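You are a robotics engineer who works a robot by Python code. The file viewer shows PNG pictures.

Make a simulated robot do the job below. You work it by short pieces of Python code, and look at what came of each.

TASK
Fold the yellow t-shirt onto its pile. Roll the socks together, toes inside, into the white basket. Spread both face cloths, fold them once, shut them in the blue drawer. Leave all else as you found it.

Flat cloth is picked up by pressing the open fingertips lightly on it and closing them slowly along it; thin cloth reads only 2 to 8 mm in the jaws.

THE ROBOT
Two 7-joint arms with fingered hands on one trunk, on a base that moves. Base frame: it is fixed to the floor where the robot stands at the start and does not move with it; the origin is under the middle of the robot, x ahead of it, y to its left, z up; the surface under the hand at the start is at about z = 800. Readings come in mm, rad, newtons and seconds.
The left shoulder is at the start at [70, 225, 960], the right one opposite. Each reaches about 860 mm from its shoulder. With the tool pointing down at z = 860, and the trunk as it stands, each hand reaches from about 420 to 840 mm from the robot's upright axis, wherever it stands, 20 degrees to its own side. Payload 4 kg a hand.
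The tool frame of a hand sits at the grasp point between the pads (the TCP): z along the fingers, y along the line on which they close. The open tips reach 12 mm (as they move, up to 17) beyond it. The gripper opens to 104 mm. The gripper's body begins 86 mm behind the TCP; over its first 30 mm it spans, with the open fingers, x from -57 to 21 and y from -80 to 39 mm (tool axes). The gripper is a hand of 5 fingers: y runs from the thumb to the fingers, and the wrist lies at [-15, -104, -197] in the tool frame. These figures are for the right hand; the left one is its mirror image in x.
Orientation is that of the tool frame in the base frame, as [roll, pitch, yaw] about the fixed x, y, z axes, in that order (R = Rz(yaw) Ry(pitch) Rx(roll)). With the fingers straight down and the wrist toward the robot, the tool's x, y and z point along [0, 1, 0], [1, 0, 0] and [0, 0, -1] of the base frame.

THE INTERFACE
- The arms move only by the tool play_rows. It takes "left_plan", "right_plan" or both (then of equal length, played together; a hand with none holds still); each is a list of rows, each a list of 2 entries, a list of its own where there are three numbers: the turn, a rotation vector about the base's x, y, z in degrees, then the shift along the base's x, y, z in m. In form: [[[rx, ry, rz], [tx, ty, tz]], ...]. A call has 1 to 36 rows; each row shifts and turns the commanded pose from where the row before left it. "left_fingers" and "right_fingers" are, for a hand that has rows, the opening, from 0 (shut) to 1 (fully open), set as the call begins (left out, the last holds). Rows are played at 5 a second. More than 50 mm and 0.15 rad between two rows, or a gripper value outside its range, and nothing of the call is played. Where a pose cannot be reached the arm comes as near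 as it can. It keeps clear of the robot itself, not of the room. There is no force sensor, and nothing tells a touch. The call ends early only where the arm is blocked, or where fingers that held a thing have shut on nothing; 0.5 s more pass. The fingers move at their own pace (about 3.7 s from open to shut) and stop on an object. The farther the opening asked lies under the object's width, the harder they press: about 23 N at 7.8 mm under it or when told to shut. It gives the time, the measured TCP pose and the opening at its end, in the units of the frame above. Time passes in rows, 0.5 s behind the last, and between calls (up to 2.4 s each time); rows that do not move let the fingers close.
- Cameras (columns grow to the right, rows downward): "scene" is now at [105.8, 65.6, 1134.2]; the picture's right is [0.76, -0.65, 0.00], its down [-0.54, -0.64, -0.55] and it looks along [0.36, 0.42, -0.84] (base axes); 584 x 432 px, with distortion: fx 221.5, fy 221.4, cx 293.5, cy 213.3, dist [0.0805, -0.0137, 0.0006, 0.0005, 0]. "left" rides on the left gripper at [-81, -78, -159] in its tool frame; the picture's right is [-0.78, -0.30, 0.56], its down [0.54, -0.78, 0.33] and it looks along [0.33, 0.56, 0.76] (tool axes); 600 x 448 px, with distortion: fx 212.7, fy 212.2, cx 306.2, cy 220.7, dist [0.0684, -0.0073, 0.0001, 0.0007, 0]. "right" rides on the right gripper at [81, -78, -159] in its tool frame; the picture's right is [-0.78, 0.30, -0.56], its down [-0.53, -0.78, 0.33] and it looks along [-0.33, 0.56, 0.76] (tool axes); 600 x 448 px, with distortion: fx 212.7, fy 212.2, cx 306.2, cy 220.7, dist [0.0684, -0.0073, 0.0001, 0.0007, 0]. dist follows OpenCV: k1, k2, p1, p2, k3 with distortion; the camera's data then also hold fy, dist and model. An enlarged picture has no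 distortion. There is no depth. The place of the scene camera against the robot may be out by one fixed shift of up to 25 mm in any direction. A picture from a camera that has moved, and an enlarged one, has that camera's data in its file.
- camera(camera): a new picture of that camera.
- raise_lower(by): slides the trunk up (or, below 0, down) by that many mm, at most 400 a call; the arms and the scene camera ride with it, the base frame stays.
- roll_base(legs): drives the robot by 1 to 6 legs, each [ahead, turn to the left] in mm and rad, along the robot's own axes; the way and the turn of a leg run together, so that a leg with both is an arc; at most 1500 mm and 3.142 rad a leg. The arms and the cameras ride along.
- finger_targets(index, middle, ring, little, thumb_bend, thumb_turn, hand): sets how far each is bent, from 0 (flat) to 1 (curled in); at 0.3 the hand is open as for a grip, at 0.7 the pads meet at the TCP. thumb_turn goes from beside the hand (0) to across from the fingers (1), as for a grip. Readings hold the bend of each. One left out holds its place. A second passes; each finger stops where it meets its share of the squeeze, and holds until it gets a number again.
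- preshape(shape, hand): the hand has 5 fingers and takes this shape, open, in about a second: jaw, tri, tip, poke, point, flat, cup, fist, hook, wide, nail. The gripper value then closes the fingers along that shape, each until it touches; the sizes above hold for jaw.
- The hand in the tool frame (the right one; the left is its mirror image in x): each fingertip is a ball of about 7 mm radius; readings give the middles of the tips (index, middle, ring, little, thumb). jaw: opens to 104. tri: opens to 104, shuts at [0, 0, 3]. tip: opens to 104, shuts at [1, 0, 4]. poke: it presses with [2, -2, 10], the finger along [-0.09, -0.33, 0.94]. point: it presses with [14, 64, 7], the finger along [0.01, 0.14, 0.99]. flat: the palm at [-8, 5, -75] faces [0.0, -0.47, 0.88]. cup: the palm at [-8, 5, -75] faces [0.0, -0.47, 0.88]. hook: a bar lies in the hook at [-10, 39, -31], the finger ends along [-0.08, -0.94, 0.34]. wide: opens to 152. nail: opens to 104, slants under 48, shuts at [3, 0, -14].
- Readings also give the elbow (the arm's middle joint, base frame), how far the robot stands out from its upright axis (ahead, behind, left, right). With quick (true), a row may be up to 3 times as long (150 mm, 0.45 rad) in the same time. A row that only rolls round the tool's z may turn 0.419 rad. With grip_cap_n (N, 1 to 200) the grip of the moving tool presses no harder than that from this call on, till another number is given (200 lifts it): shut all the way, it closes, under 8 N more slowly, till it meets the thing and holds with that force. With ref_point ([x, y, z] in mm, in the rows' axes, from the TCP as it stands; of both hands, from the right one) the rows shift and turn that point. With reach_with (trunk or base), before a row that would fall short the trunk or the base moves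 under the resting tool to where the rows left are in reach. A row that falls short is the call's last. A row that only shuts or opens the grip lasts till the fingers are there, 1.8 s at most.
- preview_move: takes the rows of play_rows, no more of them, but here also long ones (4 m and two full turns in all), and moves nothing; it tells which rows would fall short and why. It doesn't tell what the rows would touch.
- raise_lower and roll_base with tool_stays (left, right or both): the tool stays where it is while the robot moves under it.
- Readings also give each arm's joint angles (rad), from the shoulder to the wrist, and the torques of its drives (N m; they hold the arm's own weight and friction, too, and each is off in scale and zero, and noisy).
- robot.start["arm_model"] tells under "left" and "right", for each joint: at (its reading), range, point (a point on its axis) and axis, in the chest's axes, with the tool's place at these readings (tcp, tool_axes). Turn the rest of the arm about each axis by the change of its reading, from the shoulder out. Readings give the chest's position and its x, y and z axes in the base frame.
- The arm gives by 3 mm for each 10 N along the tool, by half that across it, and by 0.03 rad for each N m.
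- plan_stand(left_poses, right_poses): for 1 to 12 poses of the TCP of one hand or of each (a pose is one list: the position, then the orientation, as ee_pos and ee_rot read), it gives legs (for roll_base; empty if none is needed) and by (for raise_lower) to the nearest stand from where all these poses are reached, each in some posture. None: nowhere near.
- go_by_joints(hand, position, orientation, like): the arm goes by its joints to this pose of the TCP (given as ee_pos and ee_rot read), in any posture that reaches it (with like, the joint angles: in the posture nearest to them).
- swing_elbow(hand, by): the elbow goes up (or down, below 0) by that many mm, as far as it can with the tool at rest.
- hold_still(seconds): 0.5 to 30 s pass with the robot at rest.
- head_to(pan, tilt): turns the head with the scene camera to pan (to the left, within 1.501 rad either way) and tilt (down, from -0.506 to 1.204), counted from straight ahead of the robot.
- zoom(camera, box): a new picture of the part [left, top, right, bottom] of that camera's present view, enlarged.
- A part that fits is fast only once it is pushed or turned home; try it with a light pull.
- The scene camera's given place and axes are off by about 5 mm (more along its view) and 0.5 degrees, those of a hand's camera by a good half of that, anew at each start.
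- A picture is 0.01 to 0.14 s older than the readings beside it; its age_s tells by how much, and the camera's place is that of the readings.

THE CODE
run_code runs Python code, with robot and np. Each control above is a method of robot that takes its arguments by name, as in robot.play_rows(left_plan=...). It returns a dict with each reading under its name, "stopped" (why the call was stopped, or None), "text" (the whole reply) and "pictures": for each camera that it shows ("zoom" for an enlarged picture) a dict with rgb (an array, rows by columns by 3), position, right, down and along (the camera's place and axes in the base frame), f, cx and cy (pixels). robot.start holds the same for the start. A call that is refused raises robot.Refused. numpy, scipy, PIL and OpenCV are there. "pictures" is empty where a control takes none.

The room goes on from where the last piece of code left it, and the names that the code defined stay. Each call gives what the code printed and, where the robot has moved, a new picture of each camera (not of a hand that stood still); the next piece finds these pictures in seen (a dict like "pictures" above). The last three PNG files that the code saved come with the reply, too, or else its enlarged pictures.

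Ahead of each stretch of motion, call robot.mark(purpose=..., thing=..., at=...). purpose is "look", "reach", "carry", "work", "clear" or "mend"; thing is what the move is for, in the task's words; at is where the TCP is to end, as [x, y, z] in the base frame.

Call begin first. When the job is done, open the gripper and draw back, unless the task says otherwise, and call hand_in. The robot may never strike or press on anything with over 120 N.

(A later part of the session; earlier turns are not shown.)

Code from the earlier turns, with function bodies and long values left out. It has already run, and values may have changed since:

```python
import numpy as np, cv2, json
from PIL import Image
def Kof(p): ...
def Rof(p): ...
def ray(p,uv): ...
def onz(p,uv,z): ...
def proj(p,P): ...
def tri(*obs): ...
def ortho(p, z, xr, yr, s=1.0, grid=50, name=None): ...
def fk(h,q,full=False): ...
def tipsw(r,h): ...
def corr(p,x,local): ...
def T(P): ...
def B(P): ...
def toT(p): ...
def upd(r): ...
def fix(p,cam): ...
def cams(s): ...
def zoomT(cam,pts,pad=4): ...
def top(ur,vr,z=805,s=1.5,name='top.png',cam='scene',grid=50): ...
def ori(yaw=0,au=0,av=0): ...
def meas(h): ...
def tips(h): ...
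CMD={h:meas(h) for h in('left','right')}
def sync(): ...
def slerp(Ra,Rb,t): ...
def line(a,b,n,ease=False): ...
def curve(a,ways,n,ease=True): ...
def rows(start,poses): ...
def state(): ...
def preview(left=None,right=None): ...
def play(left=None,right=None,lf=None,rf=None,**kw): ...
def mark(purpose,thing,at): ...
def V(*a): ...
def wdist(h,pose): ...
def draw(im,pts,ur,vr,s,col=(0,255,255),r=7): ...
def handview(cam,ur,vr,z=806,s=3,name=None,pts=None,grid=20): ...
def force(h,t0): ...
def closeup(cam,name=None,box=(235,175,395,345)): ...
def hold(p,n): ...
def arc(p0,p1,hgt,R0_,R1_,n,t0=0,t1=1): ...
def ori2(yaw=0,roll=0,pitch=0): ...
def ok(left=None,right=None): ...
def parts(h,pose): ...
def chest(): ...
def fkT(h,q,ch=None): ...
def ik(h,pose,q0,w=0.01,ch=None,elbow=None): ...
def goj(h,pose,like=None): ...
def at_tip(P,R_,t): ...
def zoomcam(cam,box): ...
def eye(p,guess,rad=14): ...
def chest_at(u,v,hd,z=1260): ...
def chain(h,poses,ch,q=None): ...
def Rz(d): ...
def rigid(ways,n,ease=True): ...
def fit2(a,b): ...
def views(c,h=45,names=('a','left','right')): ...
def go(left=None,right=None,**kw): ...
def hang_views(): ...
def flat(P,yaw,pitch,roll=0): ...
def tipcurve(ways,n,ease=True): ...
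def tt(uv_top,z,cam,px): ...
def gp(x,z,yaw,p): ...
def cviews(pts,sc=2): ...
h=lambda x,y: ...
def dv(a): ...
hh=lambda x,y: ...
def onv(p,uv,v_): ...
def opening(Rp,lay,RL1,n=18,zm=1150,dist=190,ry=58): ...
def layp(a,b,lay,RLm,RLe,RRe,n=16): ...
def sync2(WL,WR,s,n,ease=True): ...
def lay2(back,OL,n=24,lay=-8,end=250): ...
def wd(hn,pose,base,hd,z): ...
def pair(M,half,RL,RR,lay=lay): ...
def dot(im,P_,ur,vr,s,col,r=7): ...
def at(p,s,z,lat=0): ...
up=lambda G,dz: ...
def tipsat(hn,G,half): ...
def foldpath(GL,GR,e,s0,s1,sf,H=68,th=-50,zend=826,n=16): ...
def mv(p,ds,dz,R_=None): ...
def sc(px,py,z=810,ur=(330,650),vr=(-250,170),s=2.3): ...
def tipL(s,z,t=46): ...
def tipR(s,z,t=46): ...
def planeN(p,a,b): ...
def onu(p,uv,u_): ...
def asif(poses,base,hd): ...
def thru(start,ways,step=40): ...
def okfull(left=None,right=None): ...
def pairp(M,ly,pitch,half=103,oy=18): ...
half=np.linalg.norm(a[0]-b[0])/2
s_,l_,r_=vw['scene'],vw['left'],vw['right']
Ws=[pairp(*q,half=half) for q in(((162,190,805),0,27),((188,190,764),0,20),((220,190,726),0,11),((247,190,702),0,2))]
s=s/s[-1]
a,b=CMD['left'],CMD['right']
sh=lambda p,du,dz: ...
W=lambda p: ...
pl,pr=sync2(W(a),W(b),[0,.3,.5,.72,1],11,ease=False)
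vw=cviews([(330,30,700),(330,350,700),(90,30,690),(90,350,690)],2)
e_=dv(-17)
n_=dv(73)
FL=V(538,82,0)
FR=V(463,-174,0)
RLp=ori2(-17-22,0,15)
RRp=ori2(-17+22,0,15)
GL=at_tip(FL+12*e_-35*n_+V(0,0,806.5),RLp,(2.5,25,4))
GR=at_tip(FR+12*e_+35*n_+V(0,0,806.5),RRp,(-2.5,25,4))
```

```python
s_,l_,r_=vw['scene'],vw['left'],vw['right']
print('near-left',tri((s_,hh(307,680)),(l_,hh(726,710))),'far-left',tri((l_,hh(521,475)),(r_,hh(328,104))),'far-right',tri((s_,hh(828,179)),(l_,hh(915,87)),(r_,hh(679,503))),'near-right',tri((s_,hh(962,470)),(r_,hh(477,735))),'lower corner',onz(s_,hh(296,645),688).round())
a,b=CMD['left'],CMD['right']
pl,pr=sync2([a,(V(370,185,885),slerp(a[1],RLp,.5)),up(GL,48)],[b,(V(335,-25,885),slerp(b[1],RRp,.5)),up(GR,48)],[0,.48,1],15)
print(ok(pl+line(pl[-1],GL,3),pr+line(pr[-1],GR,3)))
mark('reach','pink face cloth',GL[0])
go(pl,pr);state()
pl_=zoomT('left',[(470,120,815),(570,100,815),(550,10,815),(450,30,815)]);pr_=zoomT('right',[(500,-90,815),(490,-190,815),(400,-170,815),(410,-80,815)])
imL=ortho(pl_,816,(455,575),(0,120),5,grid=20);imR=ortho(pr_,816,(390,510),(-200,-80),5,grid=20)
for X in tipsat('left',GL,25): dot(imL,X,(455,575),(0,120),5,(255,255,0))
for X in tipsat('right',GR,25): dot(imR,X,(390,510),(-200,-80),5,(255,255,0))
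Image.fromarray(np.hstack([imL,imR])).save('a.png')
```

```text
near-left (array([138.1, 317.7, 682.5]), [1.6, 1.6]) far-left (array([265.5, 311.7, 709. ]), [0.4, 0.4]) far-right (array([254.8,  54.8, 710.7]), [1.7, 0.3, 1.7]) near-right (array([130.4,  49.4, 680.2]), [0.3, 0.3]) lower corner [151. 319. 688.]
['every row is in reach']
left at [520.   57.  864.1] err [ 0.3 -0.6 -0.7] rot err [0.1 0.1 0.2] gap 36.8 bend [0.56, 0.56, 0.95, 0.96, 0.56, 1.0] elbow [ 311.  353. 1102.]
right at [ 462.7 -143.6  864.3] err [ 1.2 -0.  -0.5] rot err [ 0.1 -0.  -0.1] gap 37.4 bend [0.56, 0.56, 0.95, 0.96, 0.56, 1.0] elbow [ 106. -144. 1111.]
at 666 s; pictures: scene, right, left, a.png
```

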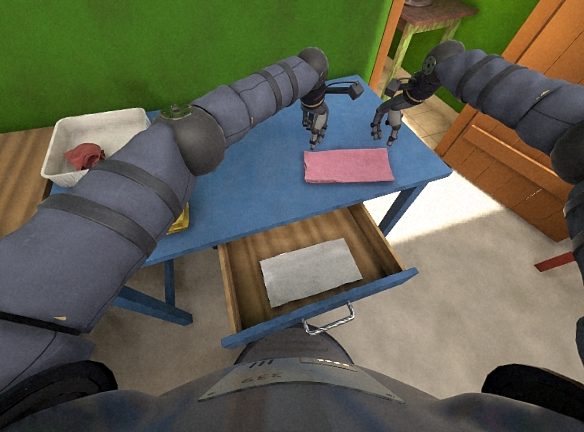

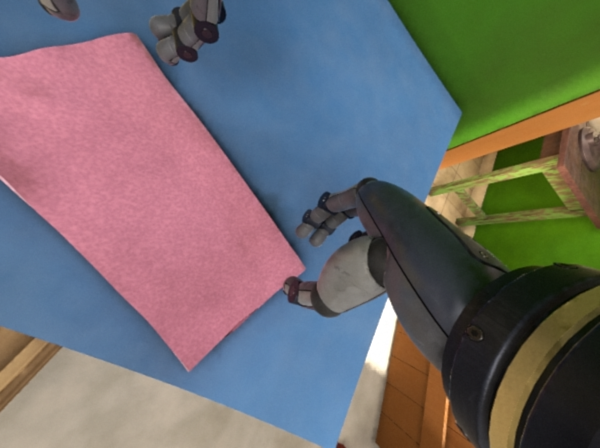

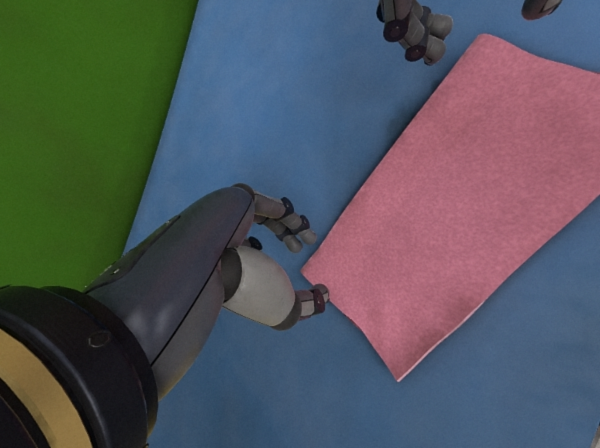

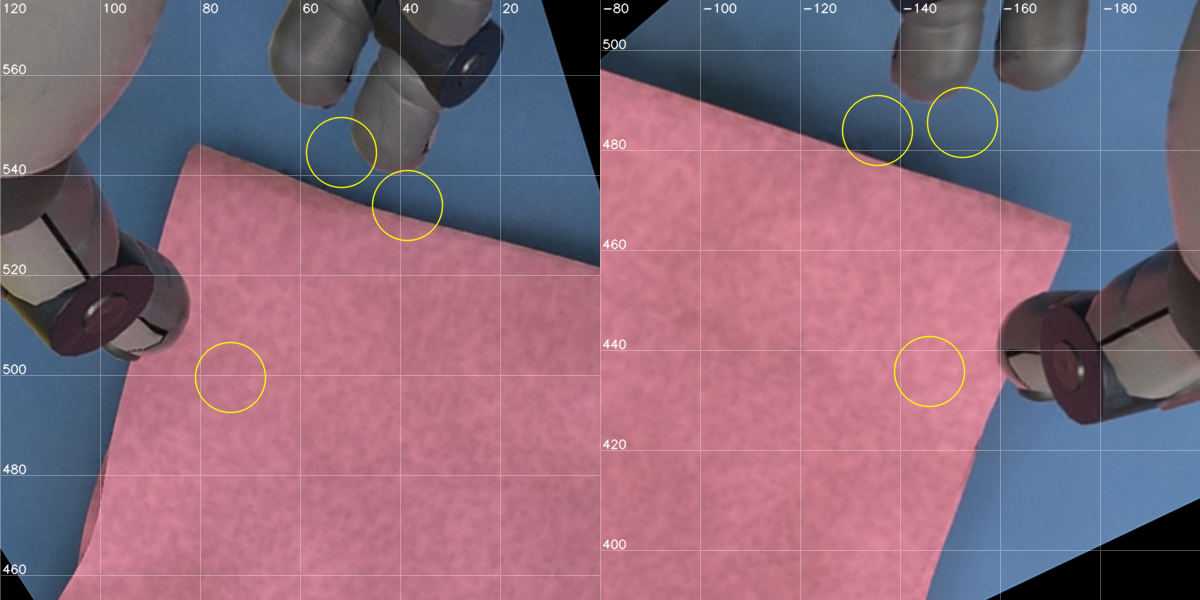

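```python
GL=(GL[0]+7.5*e_,GL[1]);GR=(GR[0]+2.5*e_,GR[1])
mark('reach','pink face cloth',GL[0])
go(curve(CMD['left'],[up(GL,22),GL],6),curve(CMD['right'],[up(GR,22),GR],6));state()
CL=(GL[0]-16*e_-3*n_+V(0,0,-2.5),GL[1]);CR=(GR[0]-16*e_+3*n_+V(0,0,-2.5),GR[1])
go(line(GL,CL,6)+hold(CL,2),line(GR,CR,6)+hold(CR,2),lf=0,rf=0,grip_cap_n=20);state()
mark('carry','pink face cloth',V(250,292,725))
LL=mv(CL,-14,50);LR=mv(CR,-14,50)
go(curve(CL,[mv(CL,-1,12),LL],5),curve(CR,[mv(CR,-1,12),LR],5));state()
vw=cviews([(415,135,805),(330,-140,805),(545,100,890),(470,-190,890)],2)
```

```text
left at [527.2  55.2 817.7] err [ 0.3 -0.2  0.9] rot err [-0.1 -0.1 -0.2] gap 36.8 bend [0.57, 0.56, 0.95, 0.96, 0.56, 1.0] elbow [ 283.  319. 1080.]
right at [ 465.  -144.8  817.8] err [ 1.1 -0.5  1. ] rot err [ 0.  -0.2 -0.1] gap 37.2 bend [0.57, 0.56, 0.95, 0.96, 0.56, 1.0] elbow [ 112. -135. 1090.]
left at [511.1  56.  815.2] err [ 0.4 -1.2  0.9] rot err [-0.  -0.  -0.2] gap 0.0 bend [0.67, 0.7, 0.95, 0.96, 0.69, 1.0] elbow [ 307.  352. 1075.]
right at [ 450.8 -136.3  815.1] err [1.3 0.5 0.8] rot err [ 0.1 -0.1 -0.1] gap 0.0 bend [0.67, 0.7, 0.95, 0.96, 0.7, 1.0] elbow [  97. -149. 1091.]
left at [497.9  60.5 864.2] err [ 0.6 -0.8 -0.1] rot err [-0.1 -0.1 -0.1] gap 0.0 bend [0.69, 0.71, 1.0, 1.0, 0.68, 1.0] elbow [ 327.  380. 1102.]
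right at [ 436.8 -133.2  864.2] err [ 0.7 -0.5 -0.1] rot err [ 0.  -0.1 -0.1] gap 0.0 bend [0.69, 0.7, 1.0, 1.0, 0.7, 1.0] elbow [  79. -165. 1115.]
at 671 s; pictures: scene, right, left, a.png, left.png, right.png
```

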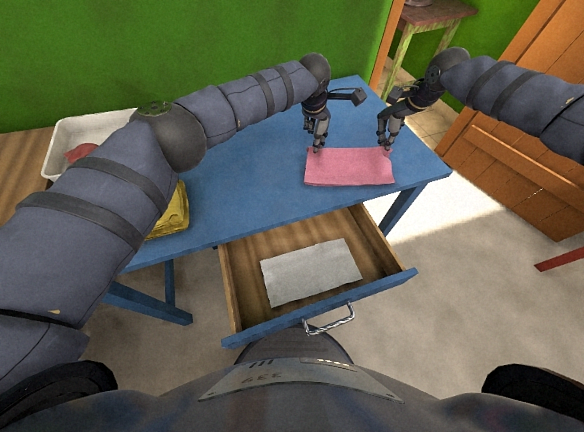

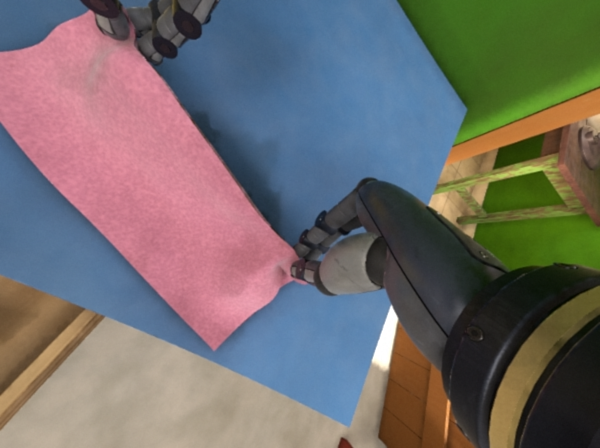

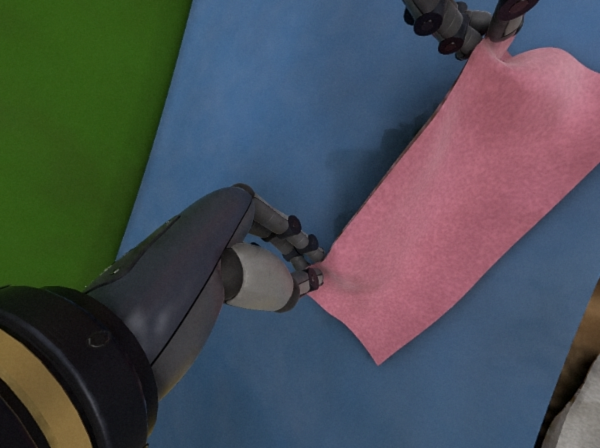

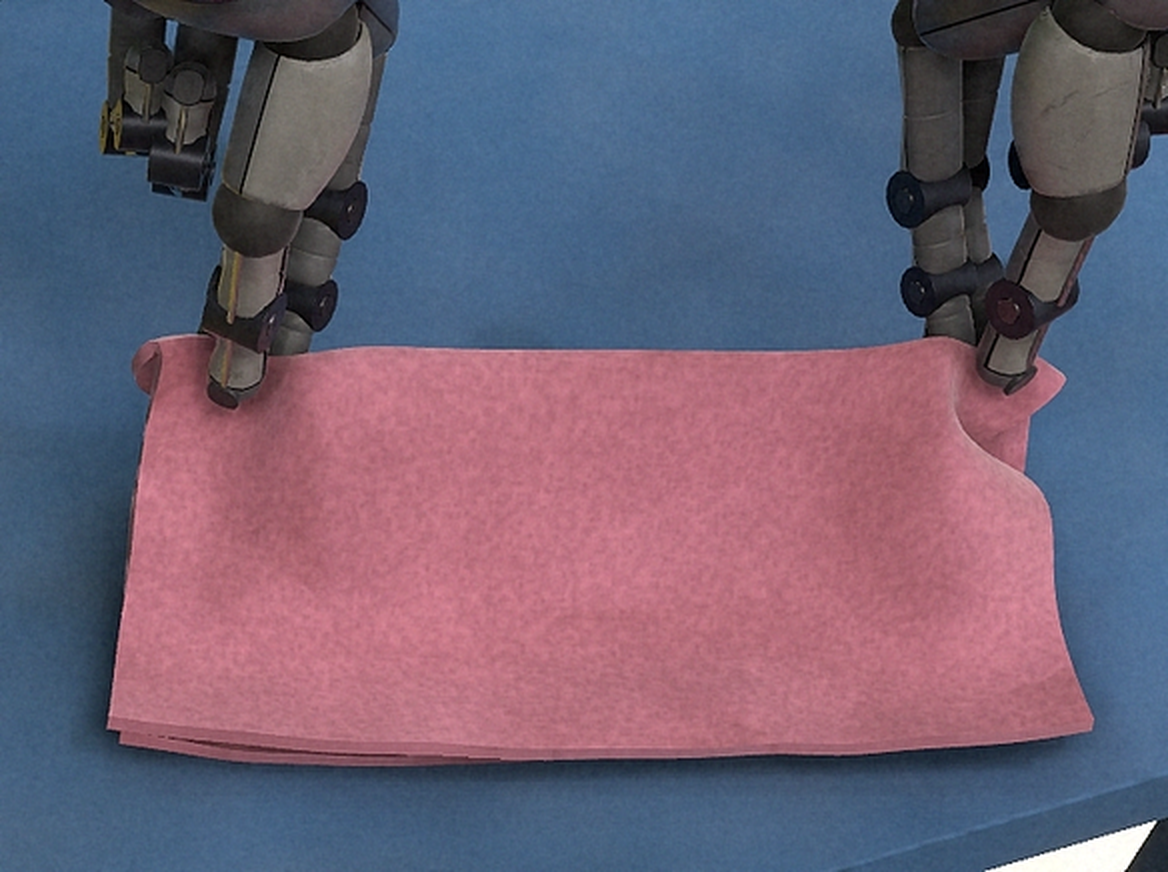

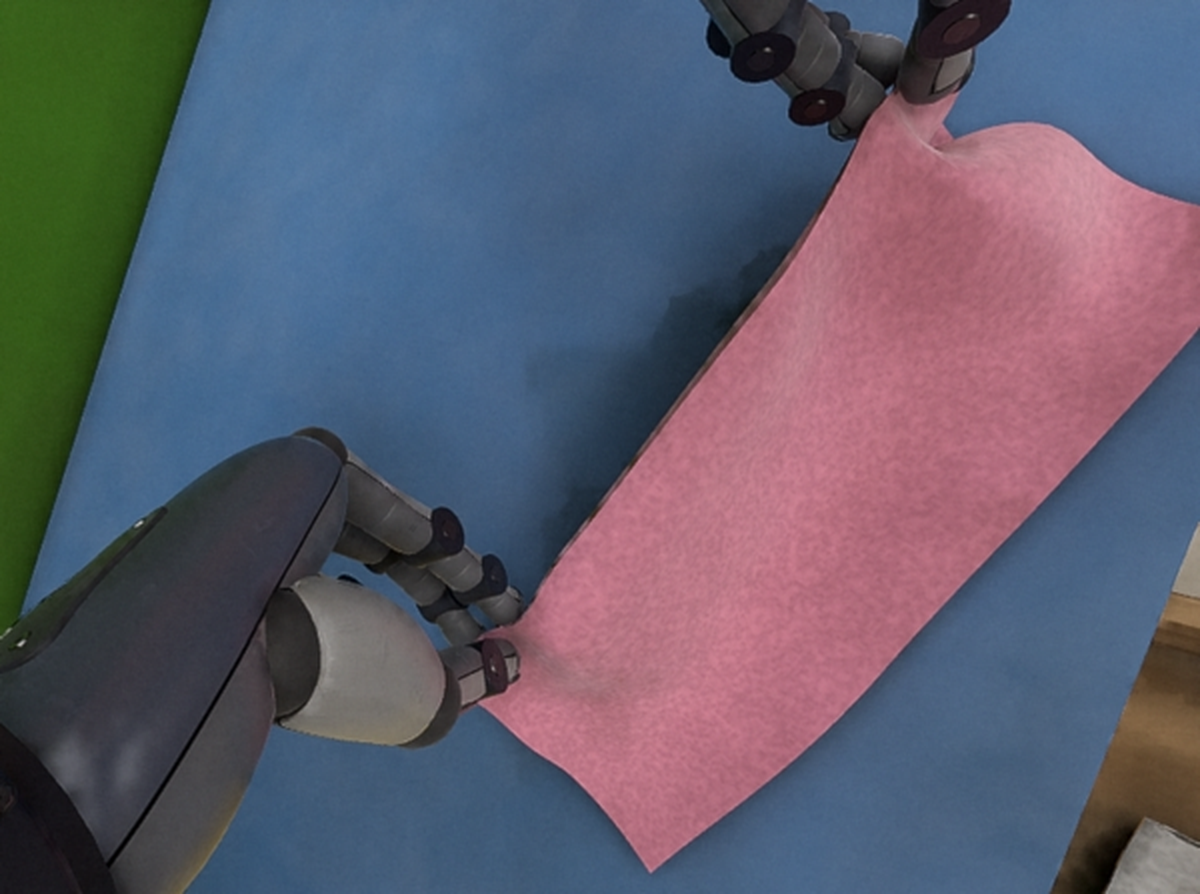

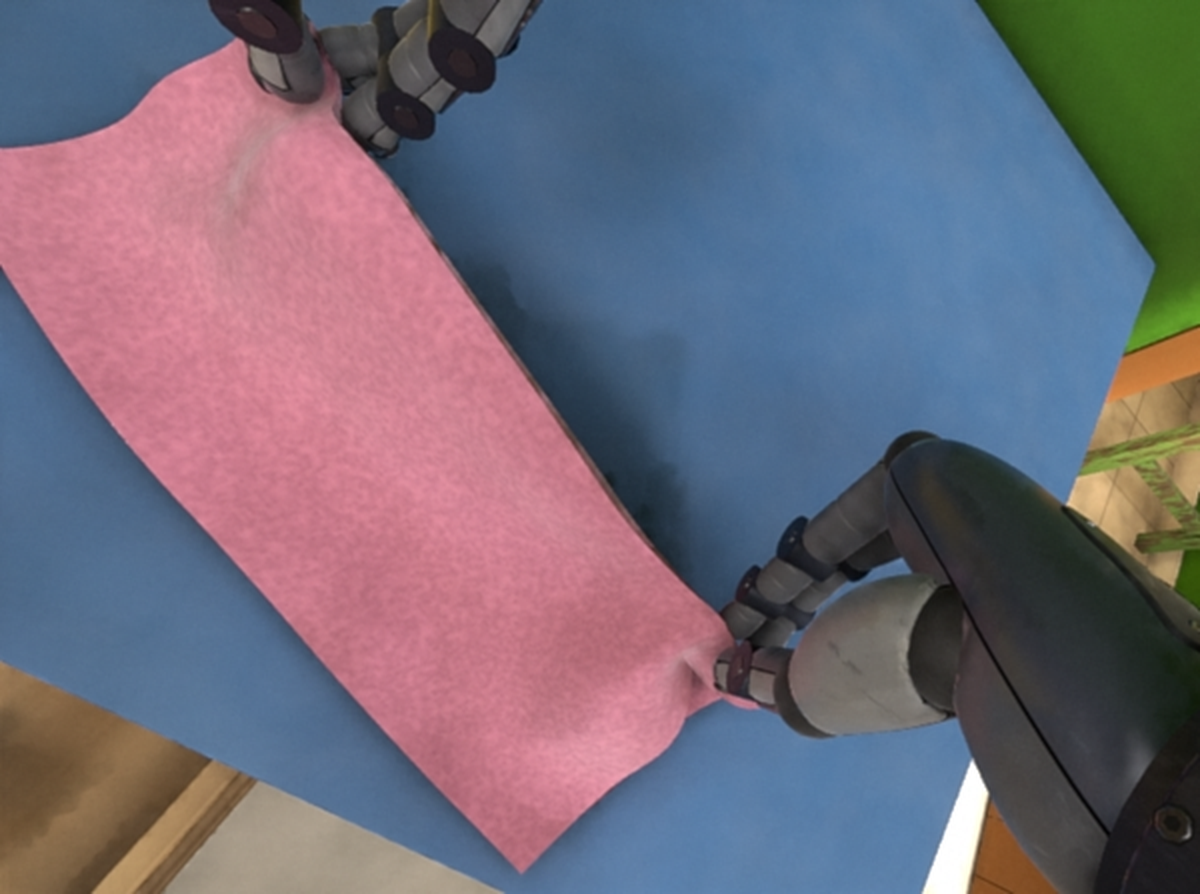

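```python
a,b=CMD['left'],CMD['right'];half=np.linalg.norm(a[0]-b[0])/2;M0=(a[0]+b[0])/2;print(half,M0.round())
Ws=[pairp(*q,half=half,oy=22) for q in(((432,-26,925),-16.5,15),((385,0,958),-14,15),((275,105,958),-6,18),((185,172,918),-1,20),((162,184,845),-1,20))]
s=np.r_[0,np.cumsum([72,63,152,119,78])];s=s/s[-1]
pl,pr=sync2([a]+[w[0] for w in Ws],[b]+[w[1] for w in Ws],s,24)
print(parts('left',pl[-1]),parts('right',pr[-1]))
mark('carry','pink face cloth',V(252,286,722))
go(pl,pr);state()
vw=cviews([(330,-40,790),(330,420,790),(90,-40,690),(90,420,690),(90,-40,850),(90,420,850)],2)
```

```text
101.71554508509041 [467. -36. 864.]
{'cam': array([ 115.,  219., 1021.]), 'wrist': array([ 127.,  318., 1118.])} {'cam': array([ 114.,  151., 1021.]), 'wrist': array([ 122.,   52., 1118.])}
left at [164.8 284.5 844. ] err [ 1.  -1.2 -1. ] rot err [-0.   0.2  0.1] gap 0.0 bend [0.69, 0.71, 1.0, 1.0, 0.69, 1.0] elbow [ 360.  531. 1091.]
right at [161.2  82.9 844.1] err [ 0.9  0.6 -0.9] rot err [ 0.  -0.1 -0.3] gap 0.0 bend [0.69, 0.7, 1.0, 1.0, 0.7, 1.0] elbow [  -8. -211. 1118.]
at 678 s; pictures: scene, right, left, a.png, left.png, right.png
```

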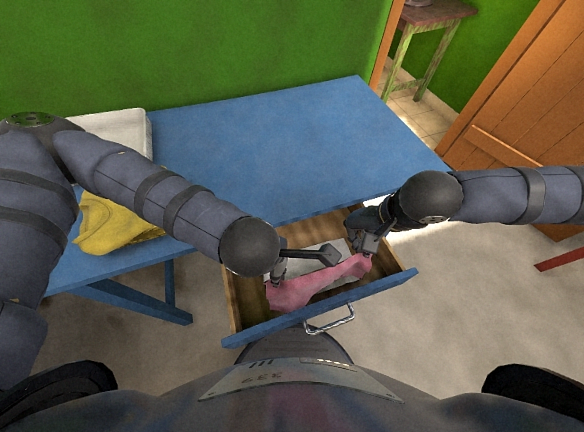

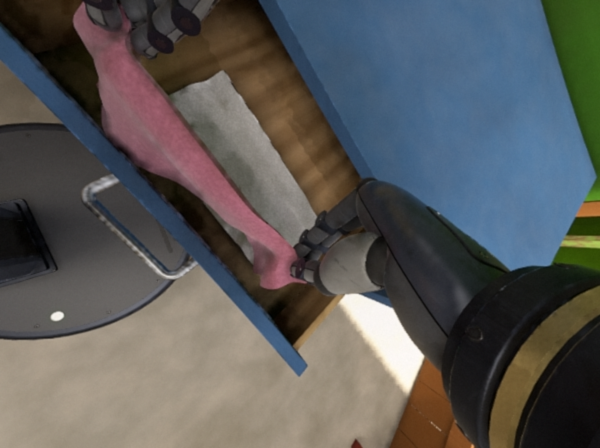

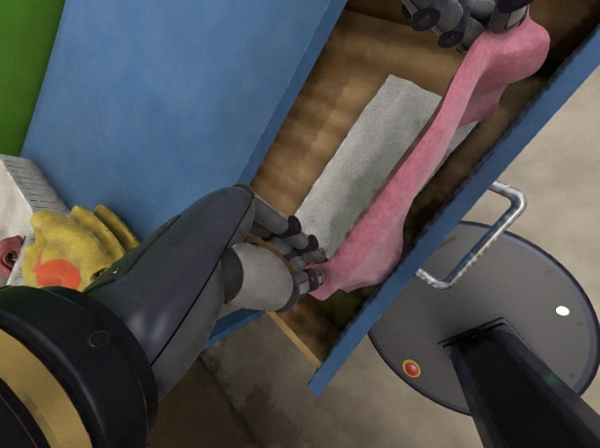

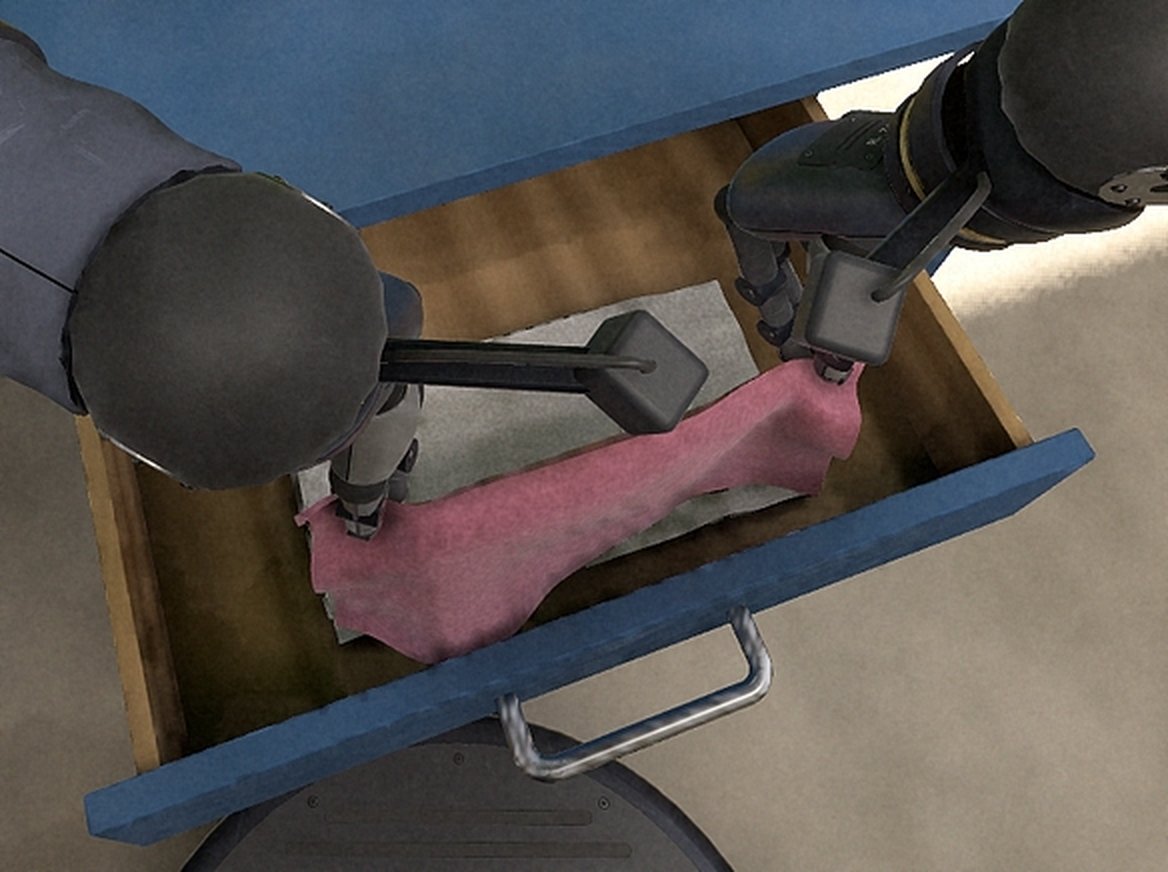

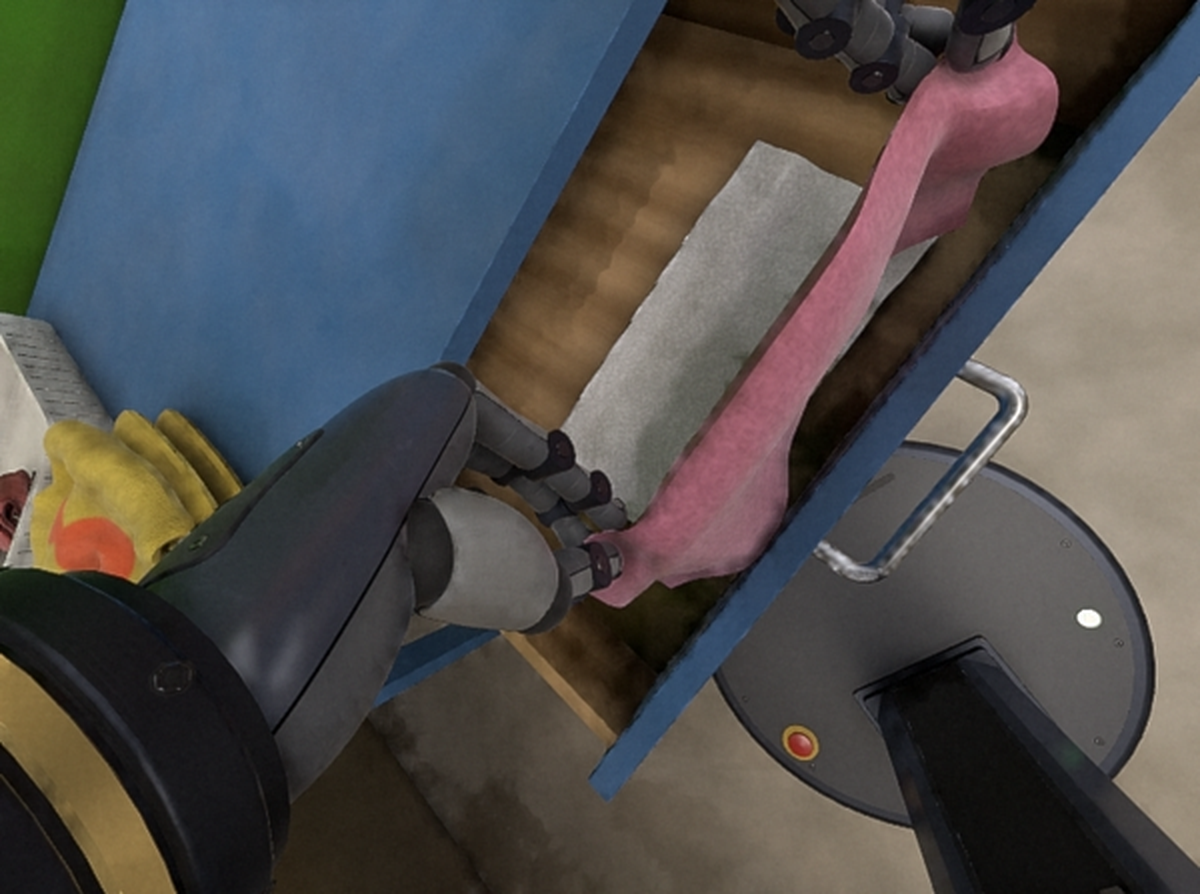

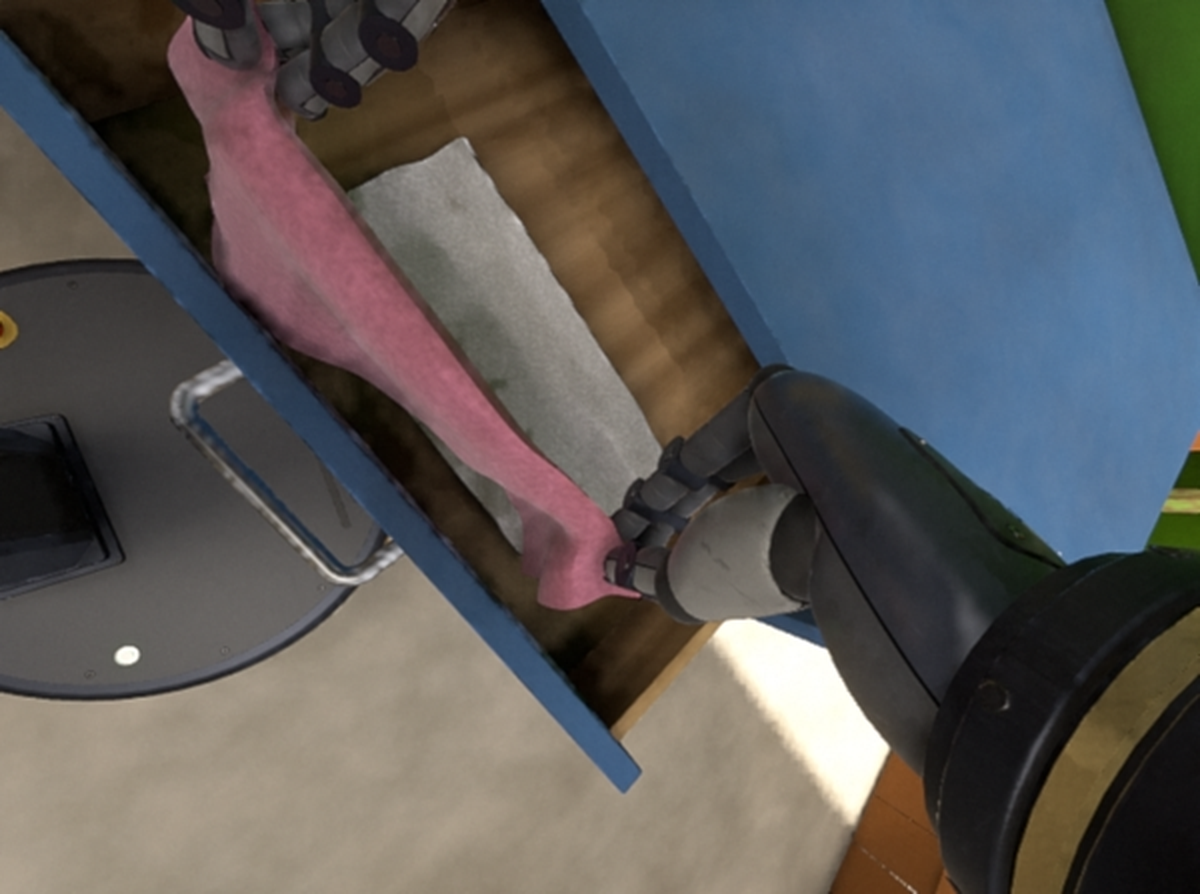

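```python
s_,l_,r_=vw['scene'],vw['left'],vw['right']
print('right corner',tri((s_,hh(822,490)),(l_,hh(966,228)),(r_,hh(526,572))))
print('left corner',tri((s_,hh(335,625)),(l_,hh(668,586))),tri((s_,hh(335,625)),(r_,hh(207,176))))
print('bulge',tri((s_,hh(432,662)),(l_,hh(770,545))))
print('mid',[onz(s_,hh(*q),722).round() for q in((600,556),(690,497),(750,483))])
```

```text
right corner (array([122.2,  69.1, 734.1]), [3.6, 1.7, 4.5])
left corner (array([131.8, 315. , 753.1]), [2.3, 2.3]) (array([130.3, 315. , 754.4]), [3.4, 3.4])
bulge (array([104.4, 270.8, 715.5]), [8.8, 8.8])
mid [array([129., 183., 722.]), array([141., 127., 722.]), array([138.,  95., 722.])]
at 678 s; pictures: none, as the robot has not moved
```

```python
a,b=CMD['left'],CMD['right']
Ws=[pairp(M,-1,p,half=half+dh,oy=oy) for M,p,dh,oy in(((167,184,819),20,2,21),((193,184,782),16,3,19),((224,184,746),9,3,17),((249,184,721),2,3,15))]
s=np.r_[0,np.cumsum([27,46,48,38])];s=s/s[-1]
pl,pr=sync2([a]+[w[0] for w in Ws],[b]+[w[1] for w in Ws],s,13)
mark('carry','pink face cloth',pl[-1][0])
go(pl,pr);state()
vw=cviews([(330,30,700),(330,350,700),(90,30,690),(90,350,690),(250,30,760),(250,350,760)],2)
```

```text
left at [251.8 288.  721. ] err [ 0.9 -0.7  0. ] rot err [-0.2  0.3 -0. ] gap 0.0 bend [0.69, 0.71, 1.0, 1.0, 0.69, 1.0] elbow [ 344.  560. 1029.]
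right at [248.3  79.4 720.9] err [ 1.1  0.1 -0.1] rot err [ 0.2  0.  -0. ] gap 0.0 bend [0.69, 0.7, 1.0, 1.0, 0.7, 1.0] elbow [  -8. -196. 1037.]
at 681 s; pictures: scene, right, left, a.png, left.png, right.png
```

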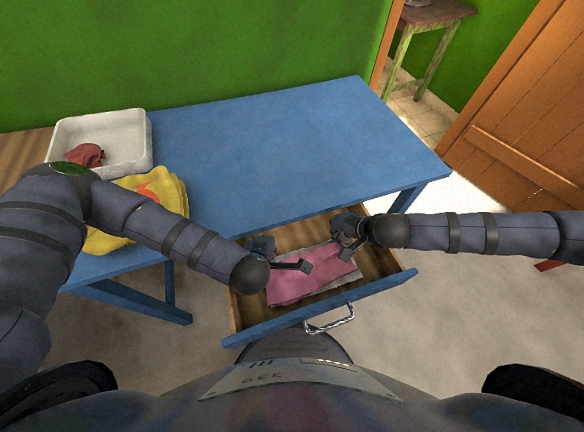

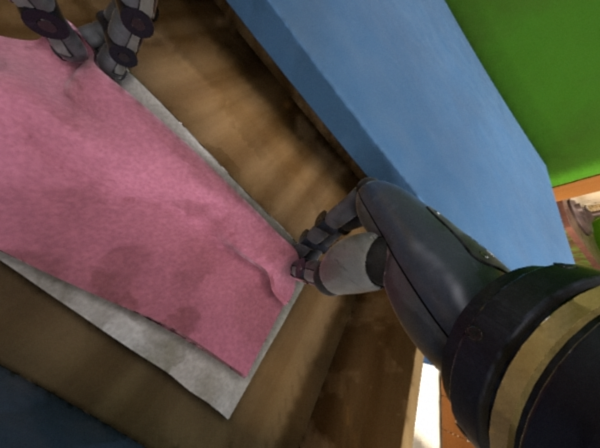

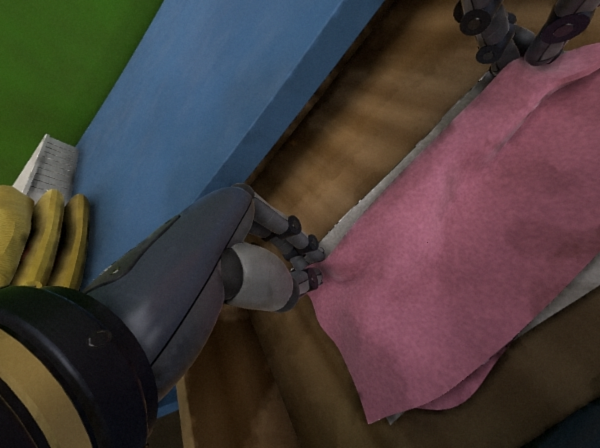

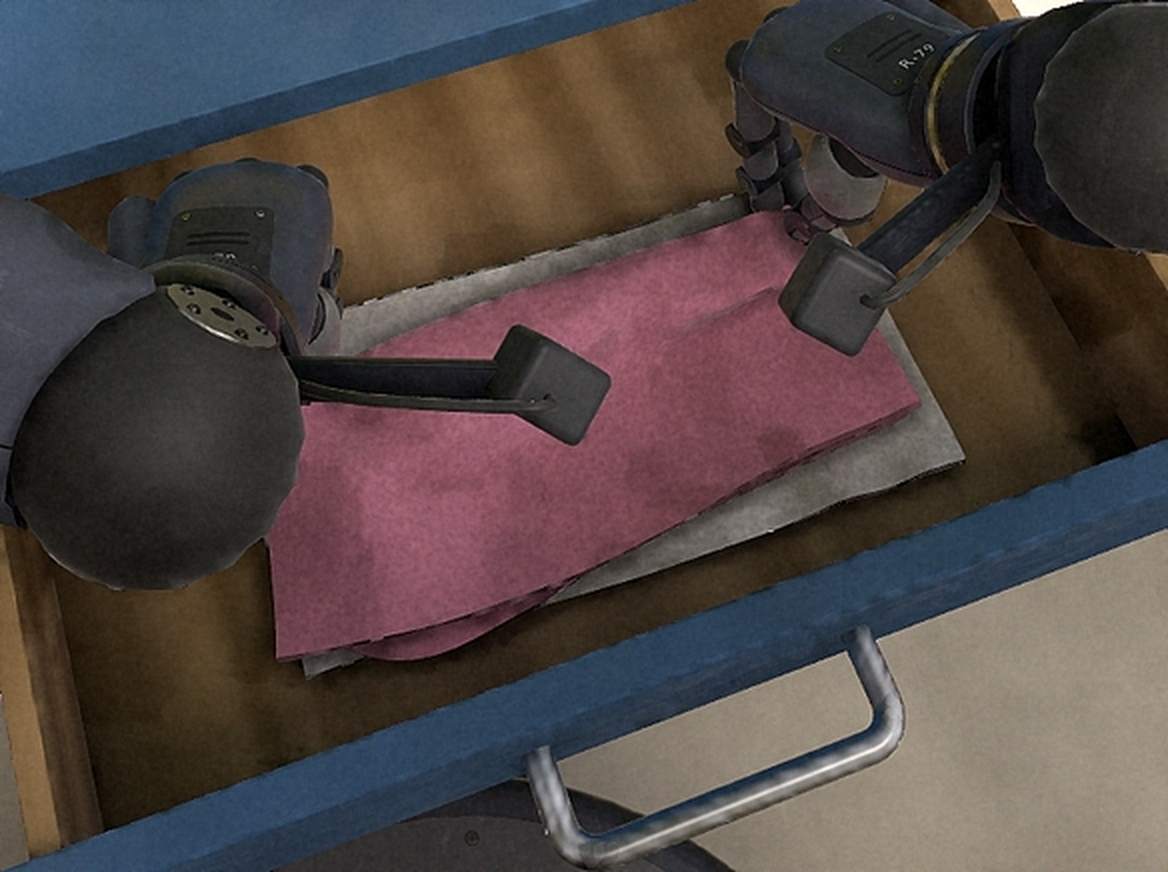

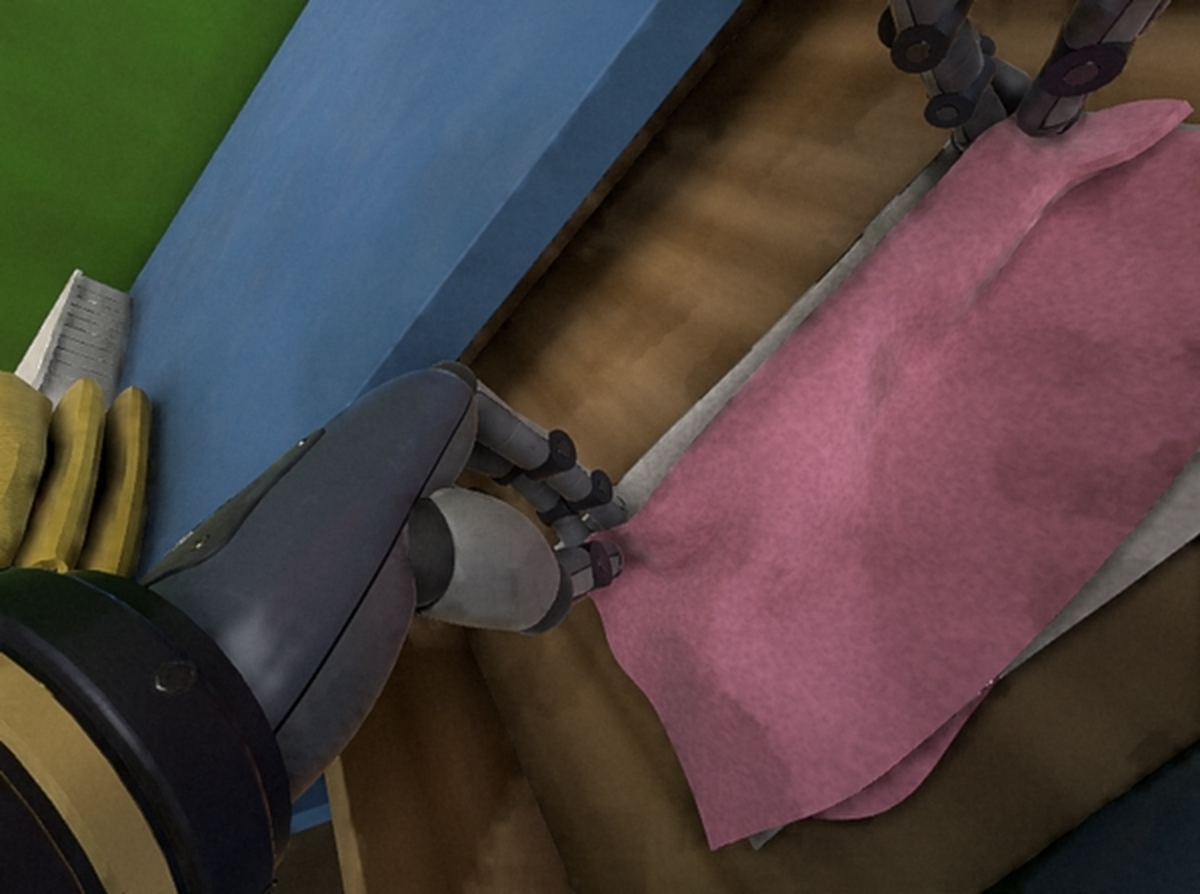

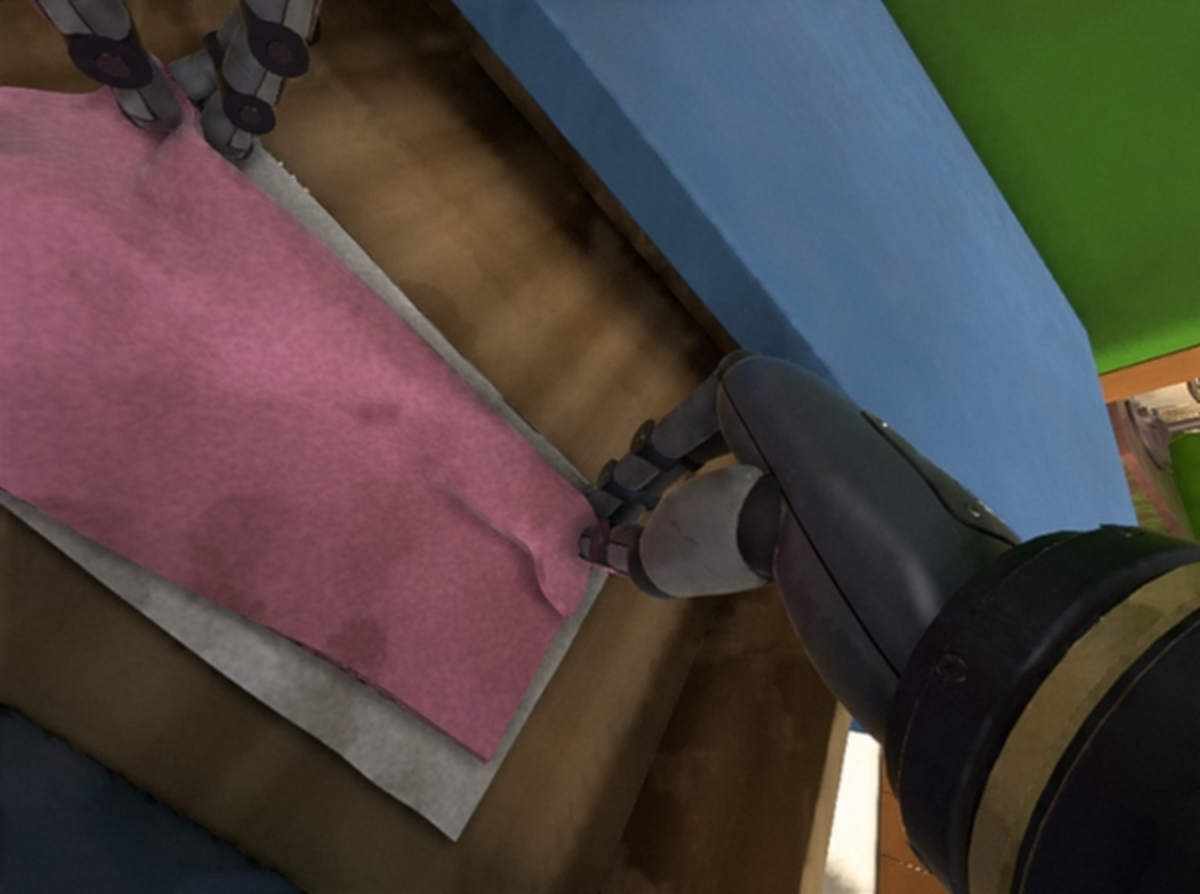

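```python
a,b=CMD['left'],CMD['right']
a1=(a[0]+V(8,0,1),ori2(-14,0,-3));b1=(b[0]+V(26,-1,2),ori2(12,0,-16))
for t in((-11,42,-45),(-11,42,-86),(-45,35,-60),(-20,52,-40)): print((b1[0]+b1[1]@V(*t)).round())
mark('carry','pink face cloth',b1[0])
go(line(a,a1,5,True),[(p+V(0,0,4*np.sin(np.pi*(i+1)/5)),slerp(b[1],b1[1],min(1,(i+1)/4))) for i,(p,R_) in enumerate(line(b,b1,5,True))]);state()
vw=cviews([(330,30,700),(330,350,700),(90,30,690),(90,350,690),(250,30,760),(250,350,760)],2)
```

```text
[303.  73. 778.]
[292.  71. 817.]
[299.  38. 790.]
[315.  67. 776.]
left at [259.6 287.7 721.9] err [ 0.8 -1.  -0.1] rot err [-0.1  0.   0.2] gap 0.0 bend [0.69, 0.71, 1.0, 1.0, 0.69, 1.0] elbow [ 342.  549. 1022.]
right at [274.1  78.7 723.1] err [0.9 0.4 0.1] rot err [-0.   0.1  0.2] gap 0.0 bend [0.68, 0.69, 1.0, 1.0, 0.7, 1.0] elbow [ -52. -196. 1001.]
at 682 s; pictures: scene, right, left, a.png, left.png, right.png
```

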